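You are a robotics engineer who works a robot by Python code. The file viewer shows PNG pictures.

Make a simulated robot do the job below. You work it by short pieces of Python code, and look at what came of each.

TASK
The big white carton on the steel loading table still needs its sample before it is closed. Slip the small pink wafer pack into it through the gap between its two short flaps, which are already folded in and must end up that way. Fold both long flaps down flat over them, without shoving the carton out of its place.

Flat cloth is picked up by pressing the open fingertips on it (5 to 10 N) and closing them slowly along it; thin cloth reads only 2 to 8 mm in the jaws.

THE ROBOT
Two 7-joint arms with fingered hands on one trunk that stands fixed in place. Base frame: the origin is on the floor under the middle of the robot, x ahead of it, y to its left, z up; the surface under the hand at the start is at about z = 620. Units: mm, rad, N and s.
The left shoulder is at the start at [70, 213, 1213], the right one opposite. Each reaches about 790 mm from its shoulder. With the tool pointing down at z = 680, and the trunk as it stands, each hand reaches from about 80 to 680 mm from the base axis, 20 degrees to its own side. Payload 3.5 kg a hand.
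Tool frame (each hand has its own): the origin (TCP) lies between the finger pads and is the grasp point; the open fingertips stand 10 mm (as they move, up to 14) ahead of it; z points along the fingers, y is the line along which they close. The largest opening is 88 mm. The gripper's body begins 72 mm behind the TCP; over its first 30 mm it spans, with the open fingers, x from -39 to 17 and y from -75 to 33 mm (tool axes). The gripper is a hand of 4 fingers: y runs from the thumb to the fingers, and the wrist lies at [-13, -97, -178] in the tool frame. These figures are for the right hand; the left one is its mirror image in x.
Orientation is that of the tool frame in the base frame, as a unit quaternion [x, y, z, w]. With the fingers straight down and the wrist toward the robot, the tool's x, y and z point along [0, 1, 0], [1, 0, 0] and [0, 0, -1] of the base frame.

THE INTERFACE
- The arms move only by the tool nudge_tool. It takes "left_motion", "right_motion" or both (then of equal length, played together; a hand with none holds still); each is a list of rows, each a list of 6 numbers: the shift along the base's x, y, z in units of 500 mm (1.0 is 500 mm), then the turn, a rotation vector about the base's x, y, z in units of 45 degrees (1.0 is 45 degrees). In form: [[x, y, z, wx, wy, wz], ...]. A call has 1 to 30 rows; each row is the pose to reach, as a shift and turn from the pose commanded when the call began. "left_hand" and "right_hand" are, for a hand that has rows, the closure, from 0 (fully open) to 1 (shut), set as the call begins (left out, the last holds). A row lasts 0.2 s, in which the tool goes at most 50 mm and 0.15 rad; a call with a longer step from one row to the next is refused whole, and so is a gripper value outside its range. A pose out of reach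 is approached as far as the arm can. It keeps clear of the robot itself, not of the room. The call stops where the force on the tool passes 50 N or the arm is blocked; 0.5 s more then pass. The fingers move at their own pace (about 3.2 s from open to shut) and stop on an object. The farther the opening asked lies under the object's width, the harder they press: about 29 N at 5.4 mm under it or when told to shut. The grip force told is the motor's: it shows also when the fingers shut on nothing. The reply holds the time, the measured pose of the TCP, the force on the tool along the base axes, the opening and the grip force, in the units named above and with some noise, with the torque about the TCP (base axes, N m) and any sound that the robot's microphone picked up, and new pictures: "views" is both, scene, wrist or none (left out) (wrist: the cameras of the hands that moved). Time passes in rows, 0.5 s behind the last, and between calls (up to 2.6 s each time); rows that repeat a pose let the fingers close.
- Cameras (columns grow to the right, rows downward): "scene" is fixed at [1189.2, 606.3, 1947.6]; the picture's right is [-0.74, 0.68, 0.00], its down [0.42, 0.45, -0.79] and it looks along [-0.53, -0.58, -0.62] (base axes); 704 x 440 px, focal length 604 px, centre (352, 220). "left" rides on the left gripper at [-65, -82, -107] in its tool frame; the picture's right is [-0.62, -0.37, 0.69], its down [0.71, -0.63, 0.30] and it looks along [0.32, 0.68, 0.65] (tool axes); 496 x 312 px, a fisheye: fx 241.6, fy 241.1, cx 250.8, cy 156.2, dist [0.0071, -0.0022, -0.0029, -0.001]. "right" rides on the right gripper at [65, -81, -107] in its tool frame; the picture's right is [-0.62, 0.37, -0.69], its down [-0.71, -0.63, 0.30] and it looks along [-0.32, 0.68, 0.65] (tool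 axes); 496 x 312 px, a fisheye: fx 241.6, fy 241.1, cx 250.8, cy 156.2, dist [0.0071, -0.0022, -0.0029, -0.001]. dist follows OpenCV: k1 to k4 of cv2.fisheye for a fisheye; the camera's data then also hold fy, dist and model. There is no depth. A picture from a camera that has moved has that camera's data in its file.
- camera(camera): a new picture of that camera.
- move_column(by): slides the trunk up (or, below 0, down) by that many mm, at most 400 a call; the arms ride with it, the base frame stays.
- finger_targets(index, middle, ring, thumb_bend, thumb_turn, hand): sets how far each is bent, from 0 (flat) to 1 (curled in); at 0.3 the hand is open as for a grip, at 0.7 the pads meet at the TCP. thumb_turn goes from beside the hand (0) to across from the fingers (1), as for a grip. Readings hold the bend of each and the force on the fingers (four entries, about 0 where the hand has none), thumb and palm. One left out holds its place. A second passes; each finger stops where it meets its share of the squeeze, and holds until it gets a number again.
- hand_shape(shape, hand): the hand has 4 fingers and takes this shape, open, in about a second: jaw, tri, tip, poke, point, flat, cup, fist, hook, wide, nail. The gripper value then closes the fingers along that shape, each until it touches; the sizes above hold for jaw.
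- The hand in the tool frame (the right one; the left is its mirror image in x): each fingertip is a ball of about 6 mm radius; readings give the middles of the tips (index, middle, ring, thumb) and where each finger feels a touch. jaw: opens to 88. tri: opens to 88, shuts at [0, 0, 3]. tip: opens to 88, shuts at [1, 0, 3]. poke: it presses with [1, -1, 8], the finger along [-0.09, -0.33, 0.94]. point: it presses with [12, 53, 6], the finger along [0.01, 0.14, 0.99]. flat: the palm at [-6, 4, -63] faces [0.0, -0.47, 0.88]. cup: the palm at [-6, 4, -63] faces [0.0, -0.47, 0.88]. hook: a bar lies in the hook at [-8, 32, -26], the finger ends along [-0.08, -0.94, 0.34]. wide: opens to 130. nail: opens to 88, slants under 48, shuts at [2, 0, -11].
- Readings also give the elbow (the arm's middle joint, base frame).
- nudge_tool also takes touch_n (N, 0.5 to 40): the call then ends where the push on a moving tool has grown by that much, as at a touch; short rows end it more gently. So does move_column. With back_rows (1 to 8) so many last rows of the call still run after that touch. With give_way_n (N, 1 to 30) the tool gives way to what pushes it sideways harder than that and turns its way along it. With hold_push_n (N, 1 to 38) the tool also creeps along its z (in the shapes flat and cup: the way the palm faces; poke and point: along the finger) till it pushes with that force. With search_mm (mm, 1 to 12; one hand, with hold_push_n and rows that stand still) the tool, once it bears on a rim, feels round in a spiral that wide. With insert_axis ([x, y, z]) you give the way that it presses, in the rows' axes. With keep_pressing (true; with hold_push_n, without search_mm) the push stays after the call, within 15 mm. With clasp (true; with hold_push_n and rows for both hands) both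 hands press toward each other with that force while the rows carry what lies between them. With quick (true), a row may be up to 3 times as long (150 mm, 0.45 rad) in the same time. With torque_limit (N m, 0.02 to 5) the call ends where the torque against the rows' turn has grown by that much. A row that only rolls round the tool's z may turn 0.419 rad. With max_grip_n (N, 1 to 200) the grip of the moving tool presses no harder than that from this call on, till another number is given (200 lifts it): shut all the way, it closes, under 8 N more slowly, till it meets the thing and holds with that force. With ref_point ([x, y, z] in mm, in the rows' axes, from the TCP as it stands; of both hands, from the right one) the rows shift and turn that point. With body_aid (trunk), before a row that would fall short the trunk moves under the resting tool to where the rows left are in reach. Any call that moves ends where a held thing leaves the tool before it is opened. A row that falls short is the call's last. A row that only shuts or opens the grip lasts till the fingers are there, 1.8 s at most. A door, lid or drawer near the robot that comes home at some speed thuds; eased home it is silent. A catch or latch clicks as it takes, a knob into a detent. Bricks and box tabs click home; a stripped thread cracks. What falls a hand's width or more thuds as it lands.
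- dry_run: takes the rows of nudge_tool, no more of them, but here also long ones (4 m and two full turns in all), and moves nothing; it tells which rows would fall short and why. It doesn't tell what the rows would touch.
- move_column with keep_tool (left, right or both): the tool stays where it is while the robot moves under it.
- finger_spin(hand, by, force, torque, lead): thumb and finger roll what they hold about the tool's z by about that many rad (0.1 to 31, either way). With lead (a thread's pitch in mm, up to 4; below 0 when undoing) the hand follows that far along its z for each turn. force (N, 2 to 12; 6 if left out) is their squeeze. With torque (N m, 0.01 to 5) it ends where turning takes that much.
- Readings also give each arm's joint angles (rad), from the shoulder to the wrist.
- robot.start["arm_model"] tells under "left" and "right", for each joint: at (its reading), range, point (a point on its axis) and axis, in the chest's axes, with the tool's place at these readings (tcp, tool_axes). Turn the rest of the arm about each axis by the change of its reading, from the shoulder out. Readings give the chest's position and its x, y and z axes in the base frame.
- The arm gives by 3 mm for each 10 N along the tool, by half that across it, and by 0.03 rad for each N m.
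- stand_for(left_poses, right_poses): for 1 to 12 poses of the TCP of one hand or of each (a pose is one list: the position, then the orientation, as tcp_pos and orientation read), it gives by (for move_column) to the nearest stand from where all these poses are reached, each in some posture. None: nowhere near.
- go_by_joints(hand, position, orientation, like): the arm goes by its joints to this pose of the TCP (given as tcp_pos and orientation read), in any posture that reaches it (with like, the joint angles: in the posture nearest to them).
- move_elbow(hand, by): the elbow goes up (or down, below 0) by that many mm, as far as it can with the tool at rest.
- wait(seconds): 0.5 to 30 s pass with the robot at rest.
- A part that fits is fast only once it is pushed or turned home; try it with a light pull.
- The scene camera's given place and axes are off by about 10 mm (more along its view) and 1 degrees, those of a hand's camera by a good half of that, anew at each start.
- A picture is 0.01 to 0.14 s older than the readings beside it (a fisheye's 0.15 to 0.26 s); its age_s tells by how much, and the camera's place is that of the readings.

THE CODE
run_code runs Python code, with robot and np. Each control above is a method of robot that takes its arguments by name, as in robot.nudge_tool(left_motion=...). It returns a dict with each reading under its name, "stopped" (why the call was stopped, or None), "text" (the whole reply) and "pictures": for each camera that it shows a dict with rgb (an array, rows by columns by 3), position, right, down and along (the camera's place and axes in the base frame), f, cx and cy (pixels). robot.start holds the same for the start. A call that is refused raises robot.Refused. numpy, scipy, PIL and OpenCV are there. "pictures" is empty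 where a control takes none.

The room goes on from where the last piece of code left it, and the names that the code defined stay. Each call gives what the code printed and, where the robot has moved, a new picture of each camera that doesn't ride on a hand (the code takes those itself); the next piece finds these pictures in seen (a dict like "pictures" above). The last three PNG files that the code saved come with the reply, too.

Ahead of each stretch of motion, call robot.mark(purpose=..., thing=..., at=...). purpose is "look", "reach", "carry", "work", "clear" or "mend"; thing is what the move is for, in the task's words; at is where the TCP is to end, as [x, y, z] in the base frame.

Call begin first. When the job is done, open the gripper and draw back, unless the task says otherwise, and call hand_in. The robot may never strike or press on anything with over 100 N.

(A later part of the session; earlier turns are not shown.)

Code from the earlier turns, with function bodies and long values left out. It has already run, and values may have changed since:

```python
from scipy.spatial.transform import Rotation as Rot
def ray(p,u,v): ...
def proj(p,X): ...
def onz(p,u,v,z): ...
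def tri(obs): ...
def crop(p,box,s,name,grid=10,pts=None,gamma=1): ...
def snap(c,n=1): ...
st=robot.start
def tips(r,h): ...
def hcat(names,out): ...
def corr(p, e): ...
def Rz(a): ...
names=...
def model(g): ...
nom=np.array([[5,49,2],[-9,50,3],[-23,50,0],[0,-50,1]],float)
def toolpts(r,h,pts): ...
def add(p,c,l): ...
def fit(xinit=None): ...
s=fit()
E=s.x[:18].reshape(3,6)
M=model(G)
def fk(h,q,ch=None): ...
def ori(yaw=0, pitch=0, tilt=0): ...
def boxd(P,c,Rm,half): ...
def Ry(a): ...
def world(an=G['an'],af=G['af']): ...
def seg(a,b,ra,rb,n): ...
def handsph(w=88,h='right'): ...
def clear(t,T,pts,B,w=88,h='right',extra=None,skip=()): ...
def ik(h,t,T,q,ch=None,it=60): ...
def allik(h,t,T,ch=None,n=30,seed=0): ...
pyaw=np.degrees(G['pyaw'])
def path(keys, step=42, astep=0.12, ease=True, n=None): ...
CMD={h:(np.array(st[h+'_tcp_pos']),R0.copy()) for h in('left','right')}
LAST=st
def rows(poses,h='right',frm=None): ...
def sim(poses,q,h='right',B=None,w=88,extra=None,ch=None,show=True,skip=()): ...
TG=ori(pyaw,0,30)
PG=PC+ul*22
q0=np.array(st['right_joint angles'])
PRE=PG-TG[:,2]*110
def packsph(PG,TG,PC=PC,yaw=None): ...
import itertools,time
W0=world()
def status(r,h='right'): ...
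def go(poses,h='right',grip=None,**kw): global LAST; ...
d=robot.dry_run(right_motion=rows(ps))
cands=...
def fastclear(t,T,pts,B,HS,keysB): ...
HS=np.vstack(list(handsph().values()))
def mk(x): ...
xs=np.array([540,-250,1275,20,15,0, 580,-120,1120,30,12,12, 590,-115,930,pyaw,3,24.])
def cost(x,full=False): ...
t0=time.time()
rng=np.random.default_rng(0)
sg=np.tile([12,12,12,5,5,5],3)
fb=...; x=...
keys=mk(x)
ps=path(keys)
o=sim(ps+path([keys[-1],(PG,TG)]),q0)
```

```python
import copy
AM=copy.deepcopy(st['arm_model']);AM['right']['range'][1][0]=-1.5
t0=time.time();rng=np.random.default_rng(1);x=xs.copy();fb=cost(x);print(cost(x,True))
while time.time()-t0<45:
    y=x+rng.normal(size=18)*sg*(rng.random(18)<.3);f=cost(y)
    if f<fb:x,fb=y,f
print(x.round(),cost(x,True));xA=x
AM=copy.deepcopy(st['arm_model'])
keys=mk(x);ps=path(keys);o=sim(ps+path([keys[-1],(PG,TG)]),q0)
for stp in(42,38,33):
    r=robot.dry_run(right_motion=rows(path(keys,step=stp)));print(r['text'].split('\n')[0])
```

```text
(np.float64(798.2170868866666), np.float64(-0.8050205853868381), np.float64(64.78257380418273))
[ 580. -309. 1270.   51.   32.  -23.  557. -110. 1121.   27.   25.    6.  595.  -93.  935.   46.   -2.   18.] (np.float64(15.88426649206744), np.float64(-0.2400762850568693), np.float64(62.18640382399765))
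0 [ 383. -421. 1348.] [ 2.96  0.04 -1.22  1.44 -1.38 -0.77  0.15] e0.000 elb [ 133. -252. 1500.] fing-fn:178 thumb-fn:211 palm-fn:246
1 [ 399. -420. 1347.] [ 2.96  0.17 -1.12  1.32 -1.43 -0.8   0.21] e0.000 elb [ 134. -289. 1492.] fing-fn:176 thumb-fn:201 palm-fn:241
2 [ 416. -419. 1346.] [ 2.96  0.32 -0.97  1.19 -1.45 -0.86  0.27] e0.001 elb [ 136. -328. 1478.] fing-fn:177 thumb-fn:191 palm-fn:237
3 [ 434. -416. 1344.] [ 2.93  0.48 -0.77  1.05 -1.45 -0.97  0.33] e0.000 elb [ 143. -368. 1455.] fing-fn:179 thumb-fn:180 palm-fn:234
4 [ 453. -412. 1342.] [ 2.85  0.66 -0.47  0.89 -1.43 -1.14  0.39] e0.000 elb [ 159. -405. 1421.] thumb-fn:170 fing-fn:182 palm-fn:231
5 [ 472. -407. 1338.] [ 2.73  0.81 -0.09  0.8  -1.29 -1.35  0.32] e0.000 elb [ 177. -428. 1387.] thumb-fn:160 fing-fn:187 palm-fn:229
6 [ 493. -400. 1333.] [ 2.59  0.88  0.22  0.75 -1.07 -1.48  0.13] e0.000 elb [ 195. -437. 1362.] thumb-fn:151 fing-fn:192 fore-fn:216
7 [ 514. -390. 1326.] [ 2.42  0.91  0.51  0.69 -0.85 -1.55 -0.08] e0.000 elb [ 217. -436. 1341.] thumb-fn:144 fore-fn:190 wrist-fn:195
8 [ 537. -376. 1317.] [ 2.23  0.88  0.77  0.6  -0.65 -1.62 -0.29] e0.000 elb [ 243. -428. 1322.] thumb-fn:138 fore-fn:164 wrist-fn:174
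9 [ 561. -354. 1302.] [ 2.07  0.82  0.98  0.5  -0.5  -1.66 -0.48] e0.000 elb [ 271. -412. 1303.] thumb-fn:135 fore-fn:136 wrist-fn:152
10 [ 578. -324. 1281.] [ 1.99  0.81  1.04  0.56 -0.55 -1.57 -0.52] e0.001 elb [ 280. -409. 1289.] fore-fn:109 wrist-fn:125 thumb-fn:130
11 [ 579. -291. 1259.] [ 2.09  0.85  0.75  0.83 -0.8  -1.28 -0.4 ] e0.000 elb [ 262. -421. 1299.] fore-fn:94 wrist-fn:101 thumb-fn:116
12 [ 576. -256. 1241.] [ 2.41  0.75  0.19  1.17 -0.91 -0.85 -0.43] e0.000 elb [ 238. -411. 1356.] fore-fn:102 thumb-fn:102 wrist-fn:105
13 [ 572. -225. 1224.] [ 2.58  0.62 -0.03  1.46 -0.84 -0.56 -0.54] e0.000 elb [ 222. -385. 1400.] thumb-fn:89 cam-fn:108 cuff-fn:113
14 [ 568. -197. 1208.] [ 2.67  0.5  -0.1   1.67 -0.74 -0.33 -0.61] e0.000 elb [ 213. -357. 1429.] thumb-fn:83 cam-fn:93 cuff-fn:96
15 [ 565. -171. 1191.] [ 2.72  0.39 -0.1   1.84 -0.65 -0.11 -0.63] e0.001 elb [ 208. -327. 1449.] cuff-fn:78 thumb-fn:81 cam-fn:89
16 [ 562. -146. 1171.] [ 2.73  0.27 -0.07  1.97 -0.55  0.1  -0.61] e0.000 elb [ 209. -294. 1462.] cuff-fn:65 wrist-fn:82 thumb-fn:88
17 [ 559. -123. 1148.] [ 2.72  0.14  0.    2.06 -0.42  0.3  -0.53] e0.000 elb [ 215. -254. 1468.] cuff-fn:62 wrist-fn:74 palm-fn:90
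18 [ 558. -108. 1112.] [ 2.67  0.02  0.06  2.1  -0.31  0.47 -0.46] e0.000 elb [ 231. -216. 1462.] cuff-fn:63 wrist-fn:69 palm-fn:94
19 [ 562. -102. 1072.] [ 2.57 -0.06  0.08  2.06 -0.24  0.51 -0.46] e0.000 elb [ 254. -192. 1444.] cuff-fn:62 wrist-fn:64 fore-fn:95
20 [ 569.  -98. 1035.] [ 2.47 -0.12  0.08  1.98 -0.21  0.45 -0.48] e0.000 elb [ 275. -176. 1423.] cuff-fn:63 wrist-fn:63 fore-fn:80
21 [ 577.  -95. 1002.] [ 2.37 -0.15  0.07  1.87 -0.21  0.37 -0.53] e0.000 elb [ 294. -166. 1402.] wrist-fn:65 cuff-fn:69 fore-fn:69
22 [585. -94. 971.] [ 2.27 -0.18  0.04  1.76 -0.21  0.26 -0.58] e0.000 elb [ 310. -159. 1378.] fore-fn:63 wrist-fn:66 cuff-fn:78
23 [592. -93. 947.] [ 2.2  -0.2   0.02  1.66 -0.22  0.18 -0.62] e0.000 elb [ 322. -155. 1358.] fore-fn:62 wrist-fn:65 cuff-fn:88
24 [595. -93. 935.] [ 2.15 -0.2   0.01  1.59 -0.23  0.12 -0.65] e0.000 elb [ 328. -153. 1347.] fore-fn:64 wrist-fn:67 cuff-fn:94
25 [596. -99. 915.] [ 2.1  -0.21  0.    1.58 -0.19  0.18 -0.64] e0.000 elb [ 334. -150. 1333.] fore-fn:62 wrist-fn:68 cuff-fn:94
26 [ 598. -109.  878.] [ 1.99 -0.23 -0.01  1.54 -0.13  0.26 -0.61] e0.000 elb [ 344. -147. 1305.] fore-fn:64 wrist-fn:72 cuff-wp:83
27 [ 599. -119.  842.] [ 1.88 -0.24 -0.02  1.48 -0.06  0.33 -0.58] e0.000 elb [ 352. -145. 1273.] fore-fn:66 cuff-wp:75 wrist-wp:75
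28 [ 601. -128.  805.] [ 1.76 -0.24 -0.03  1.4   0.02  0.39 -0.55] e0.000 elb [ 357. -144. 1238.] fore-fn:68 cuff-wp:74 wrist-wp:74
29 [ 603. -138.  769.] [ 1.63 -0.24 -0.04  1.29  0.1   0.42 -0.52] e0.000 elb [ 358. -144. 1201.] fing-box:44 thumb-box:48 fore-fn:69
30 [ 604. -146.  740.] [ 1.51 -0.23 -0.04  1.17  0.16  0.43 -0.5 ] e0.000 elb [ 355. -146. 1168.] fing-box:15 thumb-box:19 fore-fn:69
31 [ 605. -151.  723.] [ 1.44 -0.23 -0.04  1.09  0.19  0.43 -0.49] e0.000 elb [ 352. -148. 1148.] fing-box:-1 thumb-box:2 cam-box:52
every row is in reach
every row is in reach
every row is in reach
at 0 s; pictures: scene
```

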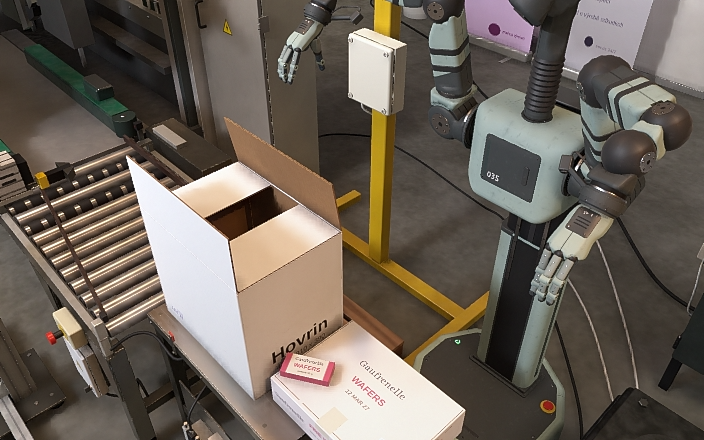

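```python
def ik_fix(h,t,T,q,j,val,ch=None):
    old=copy.deepcopy(AM[h]['range'][j]);AM[h]['range'][j]=[val-.021,val+.006]
    try: q=np.array(q,float);q[j]=val;return ik(h,t,T,q,ch,it=200)
    finally: AM[h]['range'][j]=old
def jsim(qa,qb,n=10,h='right',B=None,w=88,extra=None,ch=None):
    for s_ in np.linspace(0,1,n+1):
        q=np.array(qa)*(1-s_)+np.array(qb)*s_;p,T,pts,_=fk(h,q,ch);c=clear(p,T,pts,B or world(),w,h,extra);m=sorted((v,k) for k,v in c.items())[:3]
        print('%.1f'%s_,p.round(),T[:,2].round(2),'elb',pts[3].round(),' '.join(f'{k}-{v[1]}:{v[0]}' for v,k in m))
V1=(np.array([560,-130,1215.]),ori(24,8,14))
for q2 in(-0.1,0.0):
    qv,e=ik_fix('right',*V1,[2.7,q2,0,1.8,-.3,0,-.4],1,q2);print(qv,e)
    jsim(q0,qv)
    ps=path([V1,(np.array([570,-95,1020.]),ori(30,3,24)),(PRE,TG)]);o=sim(ps+path([(PRE,TG),(PG,TG)]),qv)
```

```text
[ 2.903 -0.101  0.1    1.823 -0.075 -0.25  -0.283] 4.1914908690033476e-05
0.0 [ 371. -420. 1348.] [ 0.  0. -1.] elb [ 132. -230. 1502.] fing-fn:180 thumb-fn:218 palm-fn:249
0.1 [ 409. -401. 1338.] [ 0.04  0.01 -1.  ] elb [ 137. -226. 1501.] fing-fn:170 thumb-fn:189 palm-fn:235
0.2 [ 445. -379. 1328.] [ 0.07  0.01 -1.  ] elb [ 142. -222. 1500.] thumb-fn:163 fing-fn:167 palm-fn:224
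0.3 [ 476. -354. 1315.] [ 0.1   0.01 -1.  ] elb [ 147. -218. 1499.] thumb-fn:143 fing-fn:167 palm-fn:215
0.4 [ 503. -325. 1302.] [ 0.12  0.   -0.99] elb [ 151. -214. 1498.] thumb-fn:127 fing-fn:169 palm-fn:207
0.5 [ 525. -295. 1288.] [ 0.13 -0.01 -0.99] elb [ 155. -209. 1497.] thumb-fn:115 fing-fn:172 palm-fn:199
0.6 [ 542. -263. 1272.] [ 0.15 -0.03 -0.99] elb [ 159. -203. 1496.] thumb-fn:105 fing-ff:169 cuff-fn:186
0.7 [ 554. -229. 1257.] [ 0.16 -0.05 -0.99] elb [ 162. -198. 1494.] thumb-fn:97 fing-ff:150 cuff-fn:173
0.8 [ 560. -196. 1242.] [ 0.18 -0.09 -0.98] elb [ 164. -192. 1493.] thumb-fn:98 fing-ff:143 cuff-fn:163
0.9 [ 563. -163. 1228.] [ 0.2  -0.12 -0.97] elb [ 166. -186. 1492.] thumb-fn:107 fing-ff:150 cuff-fn:159
1.0 [ 560. -130. 1215.] [ 0.22 -0.17 -0.96] elb [ 167. -180. 1491.] thumb-fn:122 cuff-fn:163 fing-ff:169
0 [ 561. -124. 1193.] [ 2.87 -0.13  0.11  1.85 -0.07 -0.19 -0.29] e0.000 elb [ 177. -171. 1486.] thumb-fn:121 cuff-fn:151 palm-fn:164
1 [ 564. -113. 1154.] [ 2.8  -0.19  0.13  1.88 -0.04 -0.09 -0.29] e0.000 elb [ 195. -155. 1475.] thumb-fn:129 cuff-fn:134 palm-fn:150
2 [ 566. -105. 1114.] [ 2.71 -0.24  0.14  1.89 -0.02  0.01 -0.28] e0.000 elb [ 215. -139. 1461.] cuff-fn:124 wrist-fn:138 thumb-fn:140
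3 [ 568.  -98. 1074.] [ 2.62 -0.29  0.14  1.89  0.01  0.1  -0.28] e0.000 elb [ 235. -123. 1442.] cuff-fn:119 wrist-fn:125 thumb-wp:134
4 [ 570.  -95. 1033.] [ 2.51 -0.34  0.14  1.87  0.05  0.18 -0.27] e0.000 elb [ 256. -111. 1420.] cuff-fn:117 wrist-fn:118 thumb-wp:124
5 [571. -95. 992.] [ 2.4  -0.38  0.12  1.84  0.09  0.26 -0.25] e0.000 elb [ 276. -100. 1394.] cuff-fn:118 wrist-fn:118 thumb-wp:122
6 [572. -95. 951.] [ 2.27 -0.38  0.13  1.8   0.16  0.33 -0.27] e0.001 elb [ 298. -100. 1365.] cuff-fn:121 wrist-fn:121 thumb-wp:121
7 [574. -96. 910.] [ 2.13 -0.38  0.13  1.73  0.23  0.38 -0.28] e0.000 elb [ 317. -100. 1333.] thumb-wp:120 cuff-fn:123 wrist-fn:124
8 [575. -99. 870.] [ 1.99 -0.38  0.11  1.65  0.27  0.43 -0.29] e0.000 elb [ 331. -100. 1298.] thumb-wp:117 cuff-wp:122 wrist-wp:123
9 [ 575. -102.  837.] [ 1.88 -0.38  0.08  1.57  0.3   0.45 -0.31] e0.000 elb [ 339. -101. 1268.] fing-box:112 thumb-wp:114 cuff-wp:120
10 [ 576. -104.  819.] [ 1.81 -0.38  0.06  1.52  0.31  0.46 -0.31] e0.000 elb [ 342. -102. 1250.] fing-box:94 thumb-box:97 cuff-wp:119
11 [ 582. -113.  800.] [ 1.74 -0.36  0.03  1.45  0.28  0.47 -0.34] e0.000 elb [ 347. -109. 1232.] fing-box:75 thumb-box:79 cuff-wp:110
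12 [ 592. -130.  766.] [ 1.61 -0.32 -0.03  1.32  0.24  0.46 -0.38] e0.000 elb [ 352. -122. 1196.] fing-box:41 thumb-box:45 cuff-wp:93
13 [ 600. -143.  739.] [ 1.51 -0.28 -0.08  1.18  0.2   0.44 -0.42] e0.000 elb [ 352. -134. 1166.] fing-box:14 thumb-box:17 cam-box:68
14 [ 605. -151.  723.] [ 1.44 -0.26 -0.1   1.09  0.18  0.42 -0.44] e0.000 elb [ 350. -141. 1147.] fing-box:-1 thumb-box:2 cam-box:52
[ 2.888 -0.001  0.212  1.823  0.078 -0.249 -0.354] 0.00020802922106888033
0.0 [ 371. -420. 1348.] [ 0.  0. -1.] elb [ 132. -230. 1502.] fing-fn:180 thumb-fn:218 palm-fn:249
0.1 [ 412. -403. 1335.] [ 0.04  0.01 -1.  ] elb [ 138. -229. 1501.] fing-fn:167 thumb-fn:185 palm-fn:231
0.2 [ 449. -382. 1322.] [ 0.07  0.02 -1.  ] elb [ 144. -228. 1500.] thumb-fn:157 fing-fn:162 palm-fn:218
0.3 [ 482. -357. 1307.] [ 0.09  0.02 -1.  ] elb [ 149. -226. 1498.] thumb-fn:134 fing-fn:162 palm-fn:208
0.4 [ 509. -328. 1292.] [ 0.11  0.02 -0.99] elb [ 154. -224. 1497.] thumb-fn:118 fing-fn:165 palm-fn:200
0.5 [ 531. -297. 1276.] [ 0.13  0.   -0.99] elb [ 158. -222. 1496.] thumb-fn:106 fing-fn:169 cuff-fn:190
0.6 [ 548. -265. 1261.] [ 0.14 -0.02 -0.99] elb [ 162. -219. 1495.] thumb-fn:98 fing-ff:156 cuff-fn:176
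0.7 [ 559. -231. 1247.] [ 0.15 -0.04 -0.99] elb [ 165. -216. 1493.] thumb-fn:92 fing-ff:139 cuff-fn:164
0.8 [ 564. -196. 1234.] [ 0.17 -0.08 -0.98] elb [ 168. -213. 1493.] thumb-fn:95 fing-ff:135 cuff-fn:156
0.9 [ 564. -163. 1223.] [ 0.19 -0.12 -0.97] elb [ 170. -210. 1492.] thumb-fn:106 fing-ff:146 cuff-fn:155
1.0 [ 560. -130. 1215.] [ 0.22 -0.17 -0.96] elb [ 172. -207. 1491.] thumb-fn:122 cuff-fn:163 fing-ff:169
0 [ 561. -124. 1193.] [ 2.85 -0.03  0.22  1.85  0.08 -0.19 -0.36] e0.000 elb [ 181. -198. 1487.] thumb-fn:121 cuff-fn:151 palm-fn:164
1 [ 564. -113. 1154.] [ 2.78 -0.08  0.23  1.88  0.1  -0.09 -0.36] e0.000 elb [ 201. -182. 1477.] thumb-fn:129 cuff-fn:134 palm-fn:150
2 [ 566. -105. 1114.] [ 2.69 -0.14  0.24  1.89  0.11  0.01 -0.35] e0.000 elb [ 222. -165. 1463.] cuff-fn:124 wrist-fn:138 thumb-fn:140
3 [ 568.  -98. 1074.] [ 2.6  -0.19  0.24  1.89  0.14  0.1  -0.34] e0.000 elb [ 243. -149. 1445.] cuff-fn:119 wrist-fn:125 thumb-wp:134
4 [ 570.  -95. 1033.] [ 2.49 -0.24  0.23  1.87  0.16  0.19 -0.33] e0.000 elb [ 265. -136. 1423.] cuff-fn:117 wrist-fn:118 thumb-wp:124
5 [571. -95. 992.] [ 2.38 -0.28  0.21  1.84  0.19  0.27 -0.32] e0.000 elb [ 285. -125. 1397.] cuff-fn:118 wrist-fn:118 thumb-wp:122
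6 [572. -95. 951.] [ 2.26 -0.32  0.19  1.79  0.22  0.33 -0.32] e0.000 elb [ 304. -115. 1367.] cuff-fn:121 wrist-fn:121 thumb-wp:121
7 [574. -96. 910.] [ 2.13 -0.35  0.16  1.73  0.25  0.39 -0.31] e0.000 elb [ 320. -108. 1334.] thumb-wp:120 cuff-fn:123 wrist-fn:124
8 [575. -99. 870.] [ 1.99 -0.37  0.12  1.65  0.28  0.43 -0.31] e0.000 elb [ 332. -104. 1298.] thumb-wp:117 cuff-wp:122 wrist-wp:123
9 [ 575. -102.  837.] [ 1.88 -0.37  0.09  1.57  0.3   0.45 -0.31] e0.000 elb [ 340. -103. 1268.] fing-box:112 thumb-wp:114 cuff-wp:120
10 [ 576. -104.  819.] [ 1.81 -0.37  0.07  1.52  0.31  0.47 -0.32] e0.000 elb [ 343. -103. 1250.] fing-box:94 thumb-box:97 cuff-wp:119
11 [ 582. -113.  800.] [ 1.74 -0.35  0.04  1.45  0.29  0.47 -0.34] e0.000 elb [ 348. -110. 1232.] fing-box:75 thumb-box:79 cuff-wp:110
12 [ 592. -130.  766.] [ 1.61 -0.31 -0.02  1.31  0.24  0.46 -0.39] e0.000 elb [ 352. -123. 1196.] fing-box:41 thumb-box:45 cuff-wp:93
13 [ 600. -143.  739.] [ 1.51 -0.28 -0.07  1.18  0.2   0.44 -0.42] e0.000 elb [ 352. -135. 1166.] fing-box:14 thumb-box:17 cam-box:68
14 [ 605. -151.  723.] [ 1.44 -0.25 -0.09  1.09  0.18  0.42 -0.44] e0.000 elb [ 350. -142. 1147.] fing-box:-1 thumb-box:2 cam-box:52
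at 0 s; pictures: none, as the robot has not moved
```

```python
def gj(p,T,like,h='right'):
    global LAST
    r=robot.go_by_joints(hand=h,position=list(map(float,p)),orientation=list(map(float,Rot.from_matrix(T).as_quat())),like=list(map(float,like)));LAST=r
    CMD[h]=(np.array(p,float),np.array(T)) if not r['stopped'] else (np.array(r[h+'_tcp_pos']),Rot.from_quat(r[h+'_orientation']).as_matrix())
    status(r,h);print('  err',(np.array(r[h+'_tcp_pos'])-p).round(1),(Rot.from_quat(r[h+'_orientation'])*Rot.from_matrix(T).inv()).as_rotvec().round(3));return r
V1=(np.array([560,-135,1215.]),ori(24,8,14))
qv,e=ik_fix('right',*V1,[2.7,.07,0,1.8,-.3,0,-.4],1,0.07);print(qv,e)
robot.mark(purpose='reach',thing='small pink wafer pack',at=list(map(float,PG)))
r=gj(*V1,qv);rV=r
RV=snap('right',1)
crop(corr(RV,E[1]),(0,0,496,312),3,'a.png',grid=20,pts=[M[k] for k in('pfpt','pnpt','pfmt','pnmt','bfm','bfp','ftp','fhp','ftm','fhm')])
ps=path([V1,(np.array([575,-112,1020.]),ori(30,3,24)),(np.array([580,-110,830.]),TG)]);o=sim(ps+path([ps[-1],(PG,TG)]),r['right_joint angles'],ch=np.array(r['chest position']))
print(robot.dry_run(right_motion=rows(ps+path([ps[-1],(PG,TG)])))['text'])
```

```text
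[ 2.874  0.069  0.273  1.825  0.167 -0.244 -0.41 ] 0.0004715142120021682
t 3.8 stopped None
  tcp_pos [559.5, -134.9, 1215.5]
  wrist_force [-0.3, 0.2, -0.3]
  wrist_torque [-0.01, -0.02, 0.0]
  grip_width 87.6
  grasp_force 0.0
  finger forces [0.0, 0.0, 0.1, 0.1, 0.0, 0.0]
  joint angles [2.887, 0.066, 0.265, 1.84, 0.155, -0.243, -0.405]
  elbow [168.0, -223.9, 1493.8]
  chest [2.8, 0.4, 1213.0] {}
  err [-0.5  0.1  0.5] [0.001 0.001 0.004]
0 [ 562. -131. 1194.] [ 2.84  0.04  0.26  1.85  0.16 -0.19 -0.41] e0.000 elb [ 185. -217. 1486.] thumb-fn:116 cuff-fn:147 palm-fn:160
1 [ 566. -125. 1155.] [ 2.76 -0.    0.27  1.88  0.16 -0.08 -0.42] e0.000 elb [ 205. -204. 1477.] thumb-fn:120 cuff-fn:126 palm-fn:143
2 [ 569. -120. 1116.] [ 2.68 -0.05  0.27  1.89  0.17  0.02 -0.43] e0.000 elb [ 227. -190. 1464.] cuff-fn:112 wrist-fn:128 thumb-fn:129
3 [ 572. -115. 1077.] [ 2.58 -0.09  0.26  1.89  0.18  0.11 -0.43] e0.000 elb [ 249. -177. 1447.] cuff-fn:105 wrist-fn:111 thumb-wp:120
4 [ 574. -113. 1037.] [ 2.48 -0.14  0.25  1.87  0.2   0.19 -0.42] e0.000 elb [ 271. -164. 1426.] cuff-fn:101 wrist-fn:101 thumb-wp:108
5 [ 576. -112.  998.] [ 2.37 -0.18  0.24  1.85  0.22  0.27 -0.42] e0.000 elb [ 291. -153. 1401.] cuff-fn:101 wrist-fn:101 thumb-wp:106
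6 [ 577. -111.  958.] [ 2.26 -0.22  0.22  1.8   0.24  0.34 -0.41] e0.000 elb [ 310. -143. 1373.] cuff-fn:105 wrist-fn:105 thumb-wp:106
7 [ 579. -110.  919.] [ 2.14 -0.25  0.2   1.74  0.26  0.39 -0.41] e0.000 elb [ 326. -134. 1341.] thumb-wp:106 cuff-fn:110 wrist-fn:110
8 [ 579. -110.  879.] [ 2.01 -0.28  0.17  1.66  0.29  0.44 -0.4 ] e0.000 elb [ 338. -127. 1307.] thumb-wp:106 cuff-wp:110 fore-fn:111
9 [ 580. -110.  848.] [ 1.9  -0.29  0.15  1.59  0.31  0.46 -0.4 ] e0.000 elb [ 345. -123. 1278.] thumb-wp:106 fore-fn:111 cuff-wp:112
10 [ 580. -110.  830.] [ 1.84 -0.3   0.13  1.54  0.32  0.47 -0.4 ] e0.000 elb [ 348. -121. 1261.] fing-box:105 thumb-wp:106 fore-fn:111
11 [ 585. -118.  809.] [ 1.77 -0.28  0.1   1.47  0.3   0.48 -0.43] e0.000 elb [ 353. -127. 1240.] fing-box:84 thumb-box:88 fore-fn:102
12 [ 594. -133.  771.] [ 1.63 -0.25  0.04  1.33  0.25  0.47 -0.47] e0.000 elb [ 357. -137. 1202.] fing-box:46 thumb-box:50 fore-fn:86
13 [ 601. -144.  741.] [ 1.51 -0.23  0.    1.18  0.22  0.45 -0.5 ] e0.000 elb [ 355. -146. 1168.] fing-box:16 thumb-box:19 cam-box:69
14 [ 605. -151.  723.] [ 1.44 -0.21 -0.02  1.09  0.2   0.43 -0.52] e0.000 elb [ 353. -151. 1148.] fing-box:-1 thumb-box:2 cam-box:52
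every row is in reach
right fingertips at the last pose, as now bent (base frame): [[645.0, -122.0, 719.0], [652.0, -132.0, 725.0], [658.0, -141.0, 735.0], [563.0, -178.0, 723.0]]
at 4 s; pictures: scene, a.png
```

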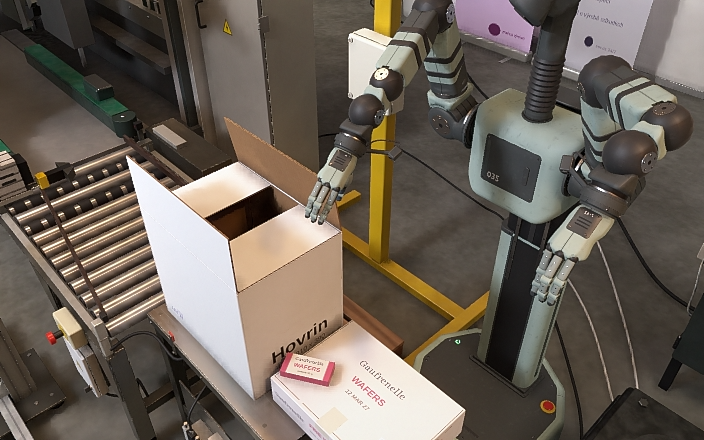

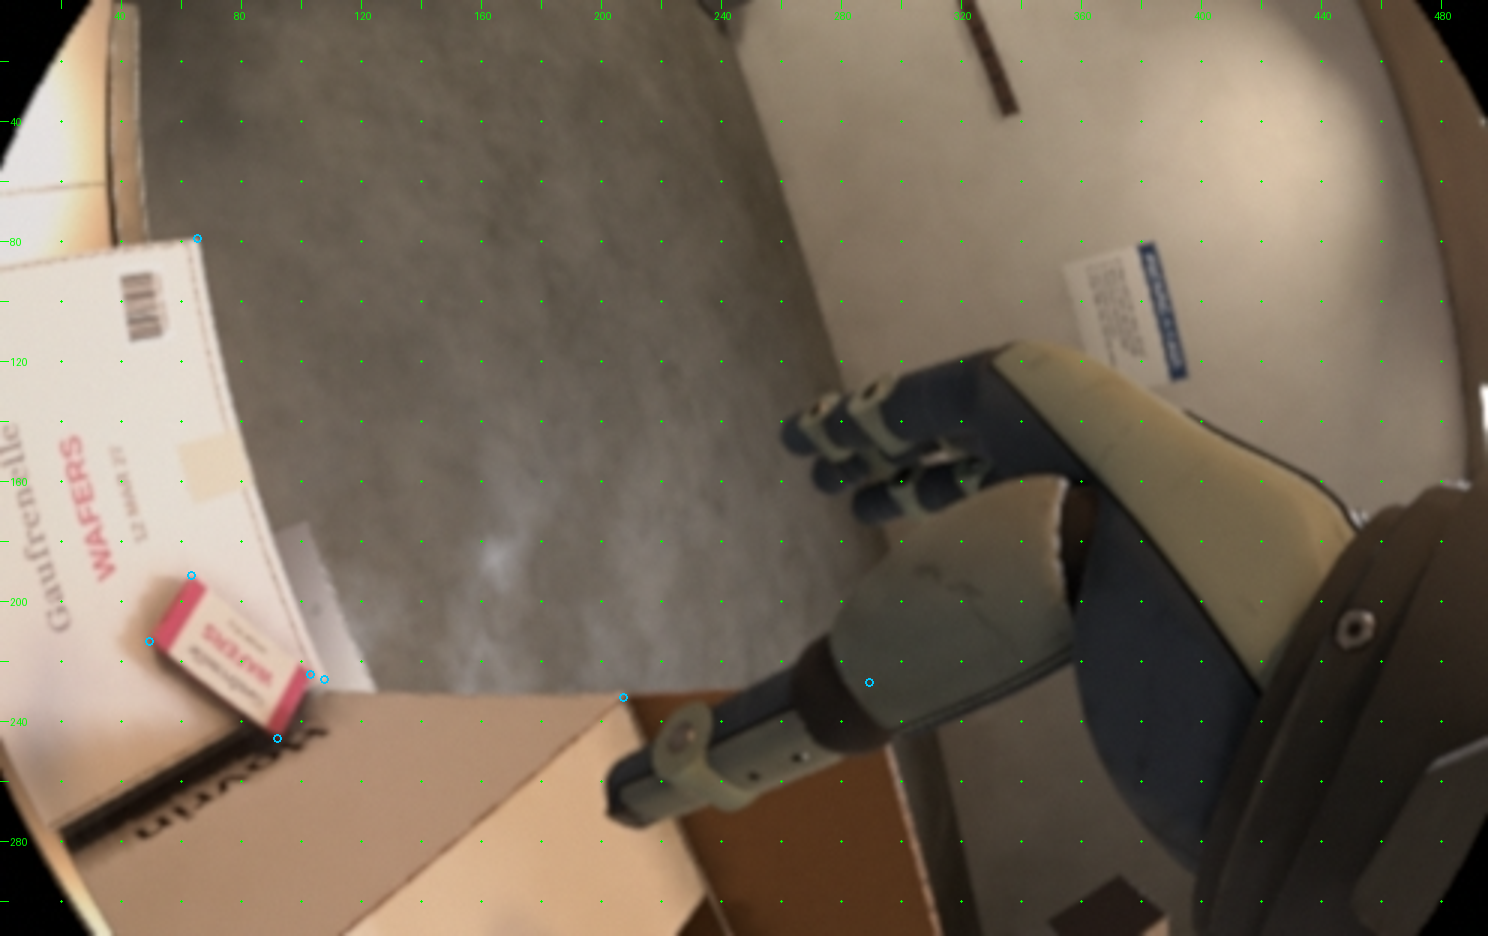

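```python
SV=seen['scene']
r=go(ps);r1=r
R1=snap('right',2);S1=snap('scene',2)
crop(corr(R1,E[1]),(60,100,310,312),5,'a.png',grid=10,pts=[M[k] for k in('pfpt','pnpt','pfmt','pnmt','pfpb','pnpb','pnmb','bfm','bfp')])
crop(corr(S1,E[0]),(270,240,400,400),6,'b.png',pts=toolpts(r,'right',nom))
```

```text
t 6.4 stopped None
  tcp_pos [580.4, -110.6, 827.0]
  wrist_force [-0.5, 0.7, 0.2]
  wrist_torque [-0.01, -0.01, -0.01]
  grip_width 87.6
  grasp_force 0.0
  finger forces [0.0, 0.1, 0.0, 0.0, 0.0, 0.1]
  joint angles [1.82, -0.185, 0.269, 1.539, 0.4, 0.517, -0.529]
  elbow [357.9, -151.3, 1259.9]
  chest [4.4, -0.2, 1214.0] {"right joints allow a turn about the tool's z of": [1.222, -1.92]}
  err [ 0.4 -0.6 -3. ] [ 0.001 -0.002  0.001]
at 6 s; pictures: scene, a.png, b.png
```

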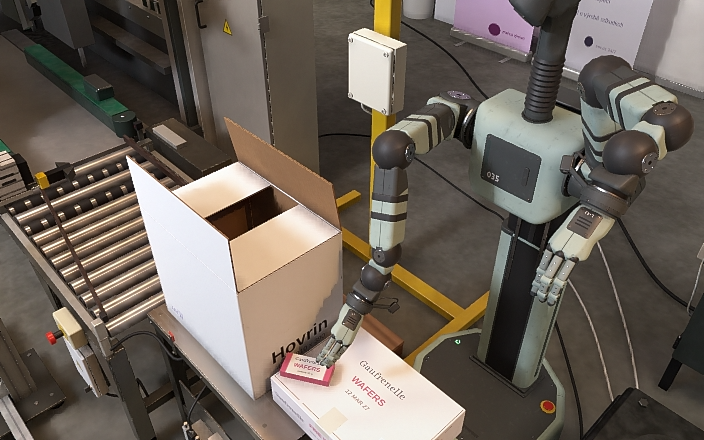

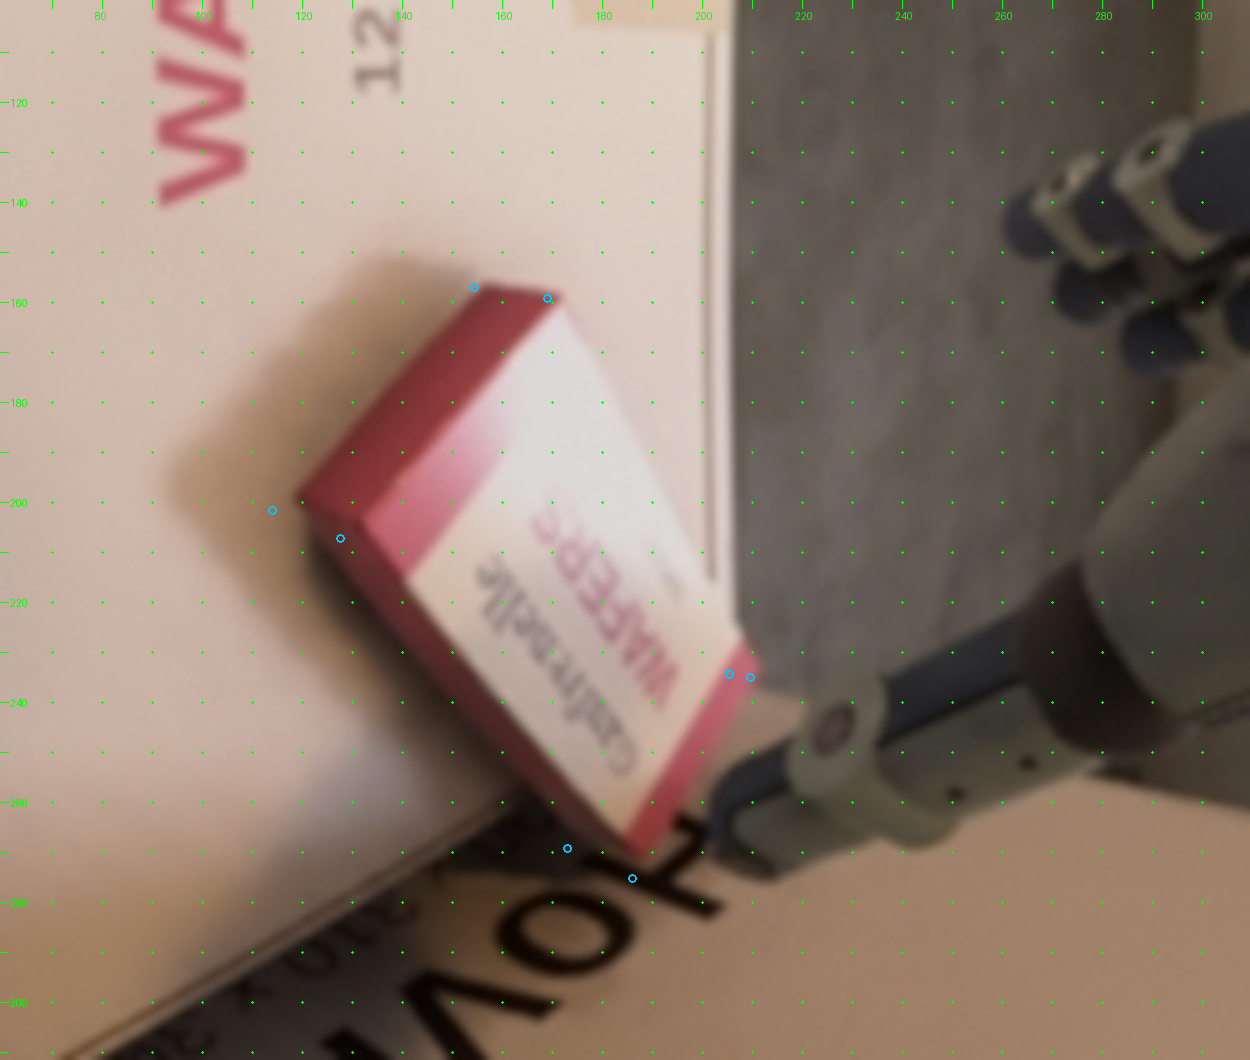

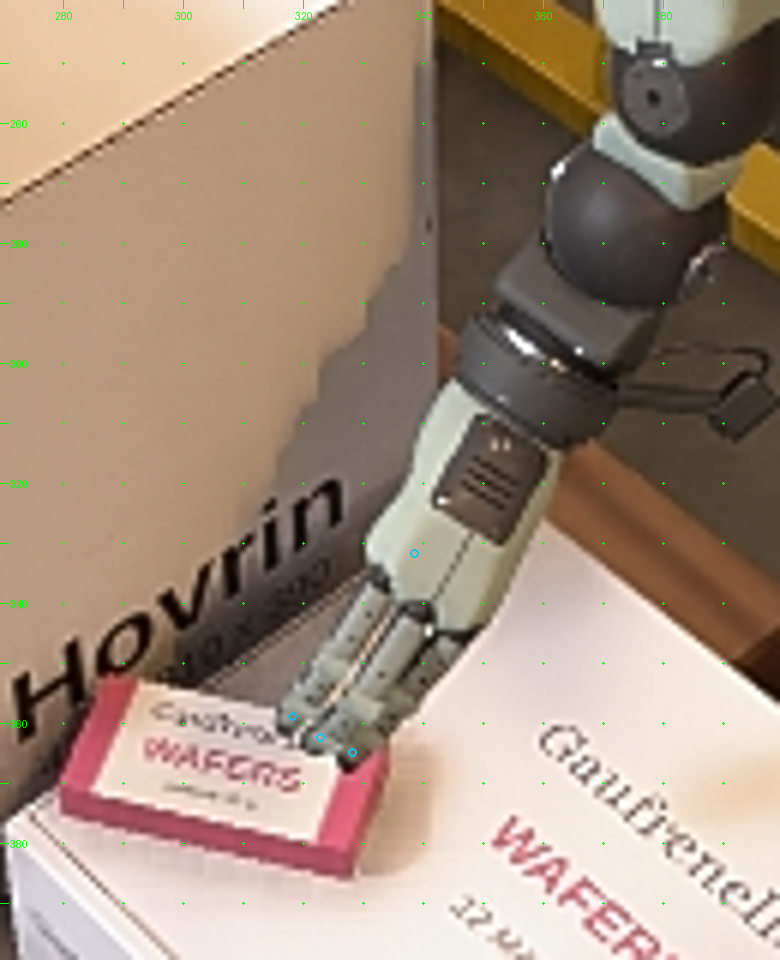

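```python
T1=toolpts(r1,'right',nom)
add(R1,1,[('pfpb',156,156.3),('pfpt',172,158.7),('pnpb',118.5,198.5),('pnpt',131.5,204),('pnmt',187.5,271.8),('pfmt',212,232.3),(T1[0],267,144.5),(T1[1],276.7,157.7),(T1[2],290,168.3),(T1[3],212,264.5,2)])
add(RV,1,[('bfp',65.7,78.5),('pfpt',63.7,191.7),('pnpt',50.3,213),('pnmt',92,245.3),('pfmt',103.3,223.7),('fhp',207.5,230.5)])
add(S1,0,[(T1[0],327.6,365.3),(T1[1],322.3,363),(T1[2],317.8,359.5)])
s=fit(s.x);E=s.x[:18].reshape(3,6);G=dict(zip(names,s.x[18:]));M=model(G)
sd=np.sqrt(np.diag(np.linalg.inv(s.jac.T@s.jac)))
print(E);print({k:(round(float(v),3),round(float(d),3)) for (k,v),d in zip(G.items(),sd[18:])});print(np.round(s.fun,1))
print(R1['position'], toolpts(r1,'right',np.array([[65,-81,-107.]])))
```

```text
[[-0.513 -7.938 10.379 -0.008  0.008  0.006]
 [-0.566  4.174 -5.182  0.    -0.004 -0.005]
 [-0.808  0.685 -3.575  0.004 -0.001 -0.001]]
{'cx': (577.55, 1.137), 'cy': (-464.149, 1.089), 'cyaw': (0.009, 0.003), 'W': (307.149, 1.634), 'Ln': (428.118, 1.559), 'H': (388.554, 2.964), 'z0': (620.386, 2.95), 'an': (0.173, 0.01), 'af': (-0.001, 0.01), 'F': (154.554, 0.94), 's1': (0.002, 0.013), 's2': (-0.002, 0.014), 'px': (616.813, 1.027), 'py': (-167.091, 0.781), 'pyaw': (0.559, 0.007), 'pl': (123.14, 1.006), 'pw': (58.543, 0.772), 'ph': (20.134, 1.081), 'bz': (715.186, 1.321), 'bx': (555.956, 1.25), 'by': (-23.925, 1.125), 'byaw': (0.001, 0.004), 'bw': (275.995, 1.676), 'bl': (387.962, 1.728)}
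[-0.2 -0.8 -0.   0.6  0.3  1.2  0.2 -0.2 -0.4 -0.5 -1.  -1.1  0.1  0.2  0.1  0.2  0.5  0.3  0.3  0.2  0.8  0.8  0.1 -0.4 -0.2  0.2 -0.6 -0.3 -0.8 -0.2 -0.2
  0.9  1.2  1.   0.2  0.   0.3  0.8 -0.8  0.  -0.1  0.2  0.  -0.5  0.1 -0.1  2.3  0.8 -0.7 -0.4 -0.5 -0.3  0.2 -0.  -0.5  0.6 -0.4  0.2  0.1 -0.5 -0.4 -0.8
 -0.1 -0.9  0.4  0.1  0.6  0.1  0.1 -0.2  0.6  0.8 -0.3 -0.5 -0.5  0.3 -1.3  0.5  0.2 -0.6  1.3 -0.1  1.5 -1.2  0.6 -0.4  1.1 -2.5 -0.2  0.3 -0.6  0.5  0.2
 -0.6  0.3  0.4 -0.5 -0.2  0.8 -0.3 -0.1 -0.4  0.3 -0.2 -0.6  0.2  0.2  0.2 -0.3 -1.2  0.4  0.5 -0.2  0.3  1.  -0.7 -0.7 -1.  -1.   0.7  0.3  0.6  1.1  0.9
 -1.3  1.6 -0.9  1.3 -0.5  0.3 -1.4  1.3 -1.1 -1.1  0.   0.4  0.3 -0.5  0.1 -0.5  0.6 -1.2 -0.2  0.   0.1  1.   0.4 -0.4  0.1 -0.7  0.  -0.9 -0.1 -1.   0.7
 -0.7  0.7  0.5 -0.1  1.  -0.9  0.  -0.5 -0.7 -0.2  0.2 -0.6  0.5 -0.2 -0.1  0.1 -1.2 -0.9]
[452.4 -58.6 886.6] [[453.463 -60.367 886.99 ]]
at 6 s; pictures: none, as the robot has not moved
```

```python
CC=np.array([G['cx'],G['cy'],G['z0']]);RC=Rz(G['cyaw']);Wh,Lh,H,F=G['W']/2,G['Ln']/2,G['H'],G['F'];W0=world(G['an'],G['af'])
PC=np.array([G['px'],G['py'],G['bz']+10]);pyaw=np.degrees(G['pyaw']);ul=Rz(G['pyaw'])@[0,1,0]
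TG=ori(pyaw,0,20);PG=PC+ul*24;PG[2]=729
off=np.array(LAST['right_tcp_pos'])-CMD['right'][0]
ps=path([CMD['right'],(PG+ul*8+[0,0,40]-off,ori(pyaw,0,22)),(PG-off,TG)],step=25)
o=sim(ps,LAST['right_joint angles'],B=W0,w=78)
for q2 in(0.,0.1):
    q,e=ik_fix('right',PG,TG,o[-1][0],1,q2);print(q,e,clear(PG,TG,fk('right',q)[2],W0))
d=robot.dry_run(right_motion=rows(ps));print(d['text'])
```

```text
0 [ 585. -117.  821.] [ 1.8  -0.16  0.24  1.5   0.33  0.49 -0.57] e0.000 elb [ 359. -160. 1251.] fore-fn:77 fing-box:94 thumb-box:97
1 [ 592. -128.  802.] [ 1.74 -0.11  0.2   1.43  0.22  0.45 -0.62] e0.000 elb [ 363. -174. 1236.] fore-fn:57 fing-box:76 thumb-box:79
2 [ 598. -136.  782.] [ 1.68 -0.08  0.17  1.35  0.14  0.41 -0.65] e0.000 elb [ 365. -185. 1216.] fore-fn:42 fing-box:56 thumb-box:59
3 [ 601. -142.  760.] [ 1.6  -0.06  0.15  1.25  0.09  0.38 -0.68] e0.000 elb [ 365. -191. 1194.] fore-fn:31 fing-box:34 thumb-box:37
4 [ 603. -145.  742.] [ 1.54 -0.05  0.14  1.17  0.06  0.35 -0.69] e0.000 elb [ 364. -194. 1175.] fing-box:16 thumb-box:19 fore-fn:26
5 [ 604. -146.  732.] [ 1.5  -0.05  0.14  1.12  0.05  0.34 -0.69] e0.000 elb [ 362. -195. 1164.] fing-box:6 thumb-box:9 fore-fn:24
[ 1.482 -0.001  0.22   1.109  0.07   0.342 -0.779] 3.794230272560072e-05 {'fing': (3, 'box'), 'thumb': (6, 'box'), 'palm': (64, 'box'), 'cuff': (50, 'wp'), 'cam': (75, 'box'), 'wrist': (41, 'wp'), 'fore': (17, 'fn'), 'upper': (40, 'fn')}
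[ 1.452  0.099  0.404  1.108  0.123  0.356 -0.964] 0.0009226612782237849 {'fing': (3, 'box'), 'thumb': (6, 'box'), 'palm': (64, 'box'), 'cuff': (50, 'wp'), 'cam': (75, 'box'), 'wrist': (36, 'wp'), 'fore': (3, 'fn'), 'upper': (32, 'fn')}
every row is in reach
right fingertips at the last pose, as now bent (base frame): [[643.0, -117.0, 728.0], [651.0, -128.0, 732.0], [658.0, -138.0, 740.0], [561.0, -173.0, 731.0]]
at 6 s; pictures: scene
```

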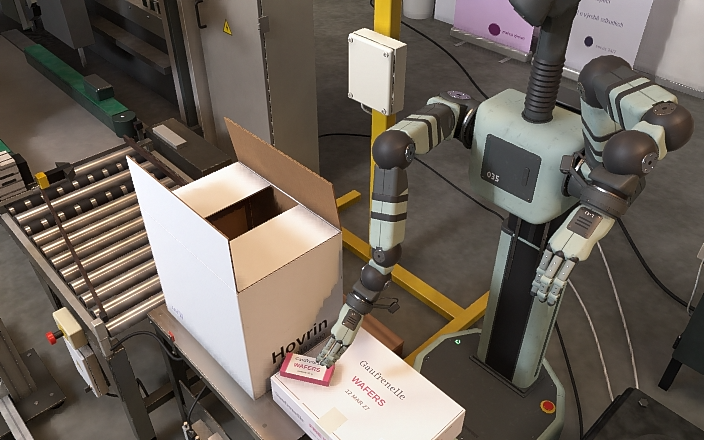

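```python
TG=ori(pyaw,0,23);PG=PC+ul*26;PG[2]=729.5
ps=path([CMD['right'],(PG+ul*10+[0,0,40]-off,ori(pyaw,0,25)),(PG-off,TG)],step=25)
o=sim(ps,LAST['right_joint angles'],B=W0,w=78)
robot.mark(purpose='reach',thing='small pink wafer pack',at=list(map(float,PG)))
r=go(ps,grip=0.1,max_grip_n=12);r2=r;print(r['right_fingertips']);print(tips(r,'right'))
R2=snap('right',2)
crop(corr(R2,E[1]),(130,90,380,312),5,'a.png',grid=10,pts=[M[k] for k in('pfpt','pnpt','pfmt','pnmt','pfpb','pnpb','pnmb')])
```

```text
0 [ 584. -116.  820.] [ 1.79 -0.17  0.25  1.5   0.35  0.5  -0.56] e0.000 elb [ 359. -157. 1250.] fore-fn:80 fing-box:94 thumb-box:97
1 [ 590. -126.  801.] [ 1.74 -0.14  0.21  1.43  0.27  0.47 -0.6 ] e0.000 elb [ 362. -167. 1233.] fore-fn:65 fing-box:75 thumb-box:78
2 [ 596. -133.  781.] [ 1.67 -0.11  0.18  1.35  0.2   0.45 -0.63] e0.000 elb [ 364. -175. 1214.] fore-fn:53 fing-box:55 thumb-box:58
3 [ 599. -139.  760.] [ 1.6  -0.09  0.16  1.26  0.15  0.42 -0.66] e0.000 elb [ 364. -181. 1193.] fing-box:34 thumb-box:37 fore-fn:43
4 [ 602. -143.  742.] [ 1.54 -0.08  0.14  1.19  0.12  0.4  -0.67] e0.000 elb [ 363. -184. 1175.] fing-box:16 thumb-box:19 fore-fn:38
5 [ 603. -144.  732.] [ 1.5  -0.08  0.14  1.14  0.1   0.39 -0.68] e0.000 elb [ 361. -185. 1164.] fing-box:7 thumb-box:9 fore-fn:35
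t 8.0 stopped None
  tcp_pos [601.0, -146.2, 729.9]
  wrist_force [-0.9, 0.6, 0.2]
  wrist_torque [0.01, 0.02, 0.0]
  grip_width 78.3
  grasp_force 0.0
  finger forces [0.0, 0.1, 0.0, 0.0, 0.0, 0.1]
  joint angles [1.506, -0.082, 0.124, 1.162, 0.099, 0.407, -0.665]
  elbow [360.1, -186.2, 1166.1]
  chest [4.3, -0.3, 1213.9] {"right joints allow a turn about the tool's z of": [1.047, -1.047]}
  err [-1.6 -1.7 -2.6] [-0.001 -0.001 -0.003]
[[4.9, 45.8, 2.3], [-9.0, 46.2, 3.1], [-22.6, 46.0, 0.1], [0.5, -46.9, 1.9]]
[[ 638.003 -118.967  725.887]
 [ 645.253 -129.884  730.603]
 [ 651.061 -139.619  738.696]
 [ 561.314 -171.192  727.931]]
at 8 s; pictures: scene, a.png
```

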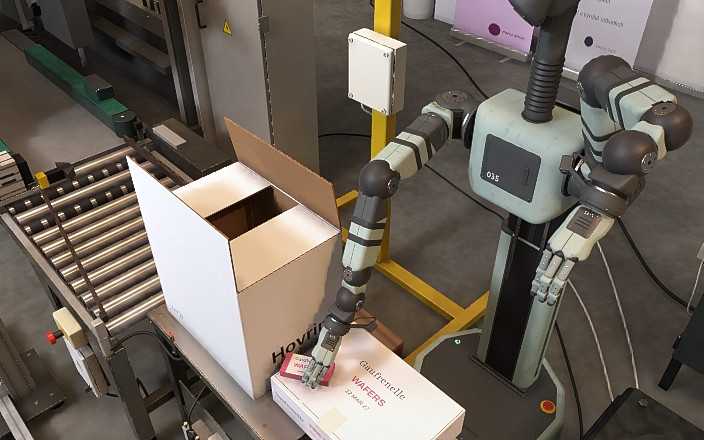

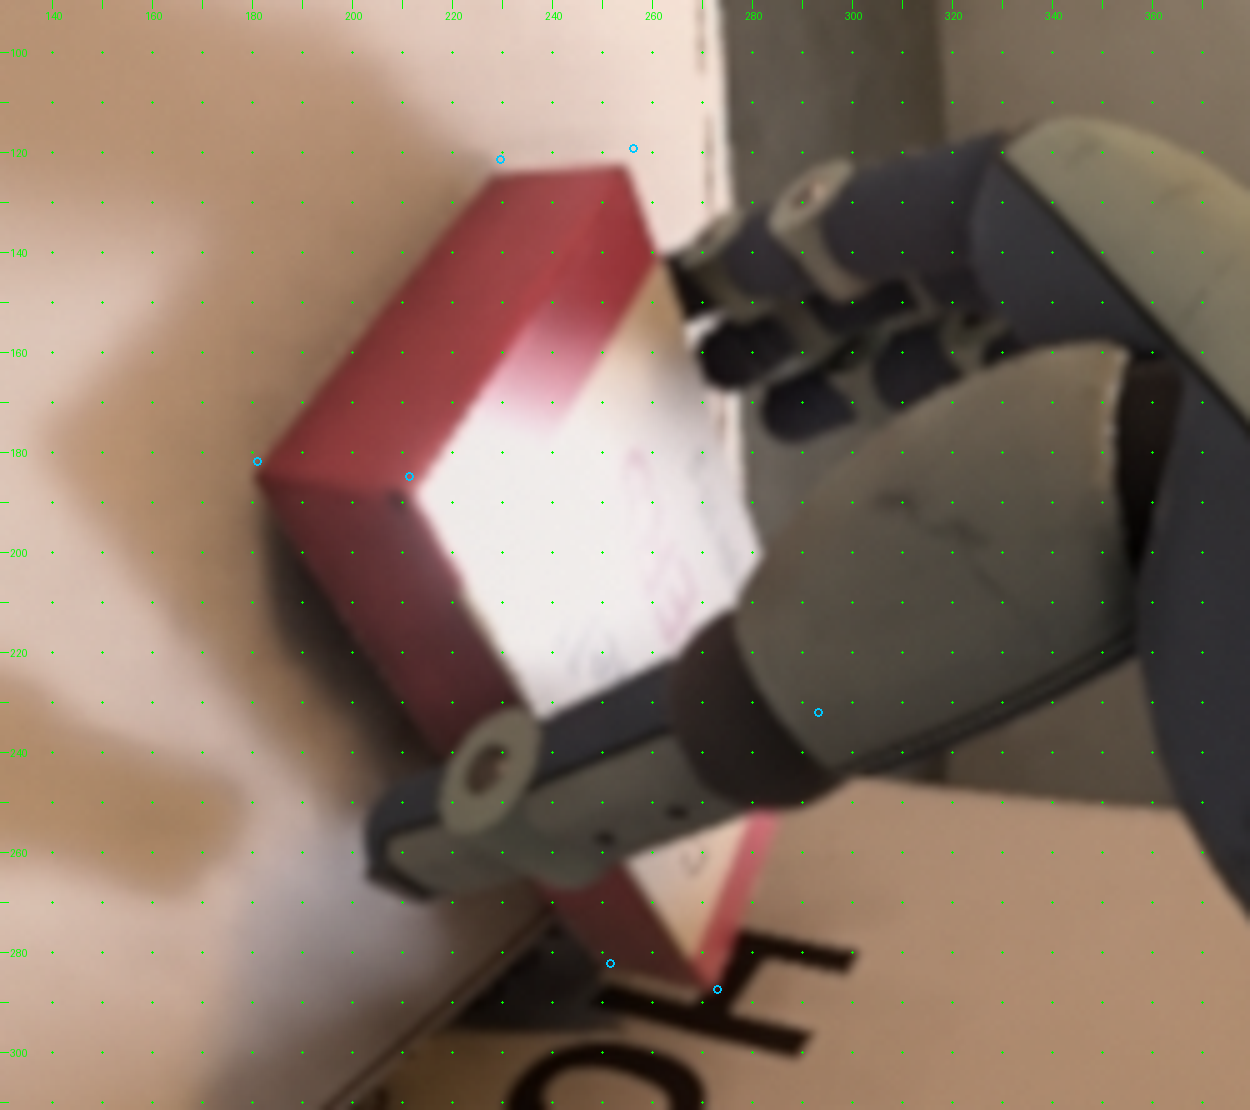

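```python
p=CMD['right'][0]+TG[:,1]*1.2+[0,0,-2.5]
r=go([(p,TG)]*5,grip=1,max_grip_n=12);r3=r;print(r['text'])
R3=snap('right',2)
crop(corr(R3,E[1]),(130,90,380,312),5,'a.png',grid=10,pts=[M[k] for k in('pfpt','pnpt','pfmt','pnmt','pfpb','pnpb','pnmb')])
```

```text
t 9.4 stopped None
  tcp_pos [601.7, -145.8, 728.9]
  wrist_force [0.2, -0.8, -0.2]
  wrist_torque [-0.01, 0.0, 0.0]
  grip_width 55.0
  grasp_force 12.2
  finger forces [4.2, 0.9, 1.4, 0.1, 6.8, 0.0]
  joint angles [1.496, -0.084, 0.124, 1.143, 0.099, 0.4, -0.667]
  elbow [362.2, -187.2, 1160.8]
  chest [4.3, -0.2, 1213.9] {"right joints allow a turn about the tool's z of": [1.047, -1.047]}
  err [-1.9 -2.  -1.1] [-0.001 -0.001 -0.003]
time: 9.4
left_tcp_pos: [509.3, 326.4, 1314.6]
left_orientation: [0.707, 0.707, 0.0, -0.001]
left_wrist_force: [-1.0, -0.8, 0.5]
left_mean force: [0.18, -0.28, 0.12]
left_wrist_torque: [0.0, -0.02, -0.01]
left_grip_width: 87.7
left_grasp_force: 0.1
left_shape: jaw
left_bend: [0.3, 0.3, 0.3, 0.3, 0.97]
left_finger forces: [0.1, 0.0, 0.0, 0.0, 0.0, 0.0]
left_fingertips: [[-4.8, 49.2, 2.4], [8.7, 50.4, 2.6], [22.8, 50.0, 0.2], [-0.7, -49.6, 1.2]]
left_joint angles: [2.77, -0.164, -0.955, 1.426, -1.138, -0.609, 0.344]
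left_elbow: [193.4, 184.6, 1483.4]
right_tcp_pos: [601.7, -145.8, 728.9]
right_orientation: [0.476, 0.856, -0.097, 0.175]
right_wrist_force: [0.2, -0.8, -0.2]
right_mean force: [0.35, -0.1, -0.06]
right_wrist_torque: [-0.01, 0.0, 0.0]
right_grip_width: 55.0
right_grasp_force: 12.2
right_shape: jaw
right_bend: [0.46, 0.45, 0.46, 0.44, 0.99]
right_finger forces: [4.2, 0.9, 1.4, 0.1, 6.8, 0.0]
right_fingertips: [[5.5, 32.7, 2.9], [-9.2, 32.8, 2.9], [-22.5, 31.7, 0.2], [0.3, -35.1, 2.3]]
right_touch: [[5.0, 29.4, 2.6], [-9.1, 28.8, 2.9], [-21.7, 27.3, 1.7], [0.1, -31.0, 2.5]]
right_joint angles: [1.496, -0.084, 0.124, 1.143, 0.099, 0.4, -0.667]
right_elbow: [362.2, -187.2, 1160.8]
right joints allow a turn about the tool's z of: [1.047, -1.047]
trunk travel left (down, up): [-776.0, 64.0]
chest position: [4.3, -0.2, 1213.9]
chest axes: [[1.0, 0.0, -0.0034], [0.0, 1.0, -0.0005], [0.0034, 0.0005, 1.0]]
at 9 s; pictures: scene, a.png
```

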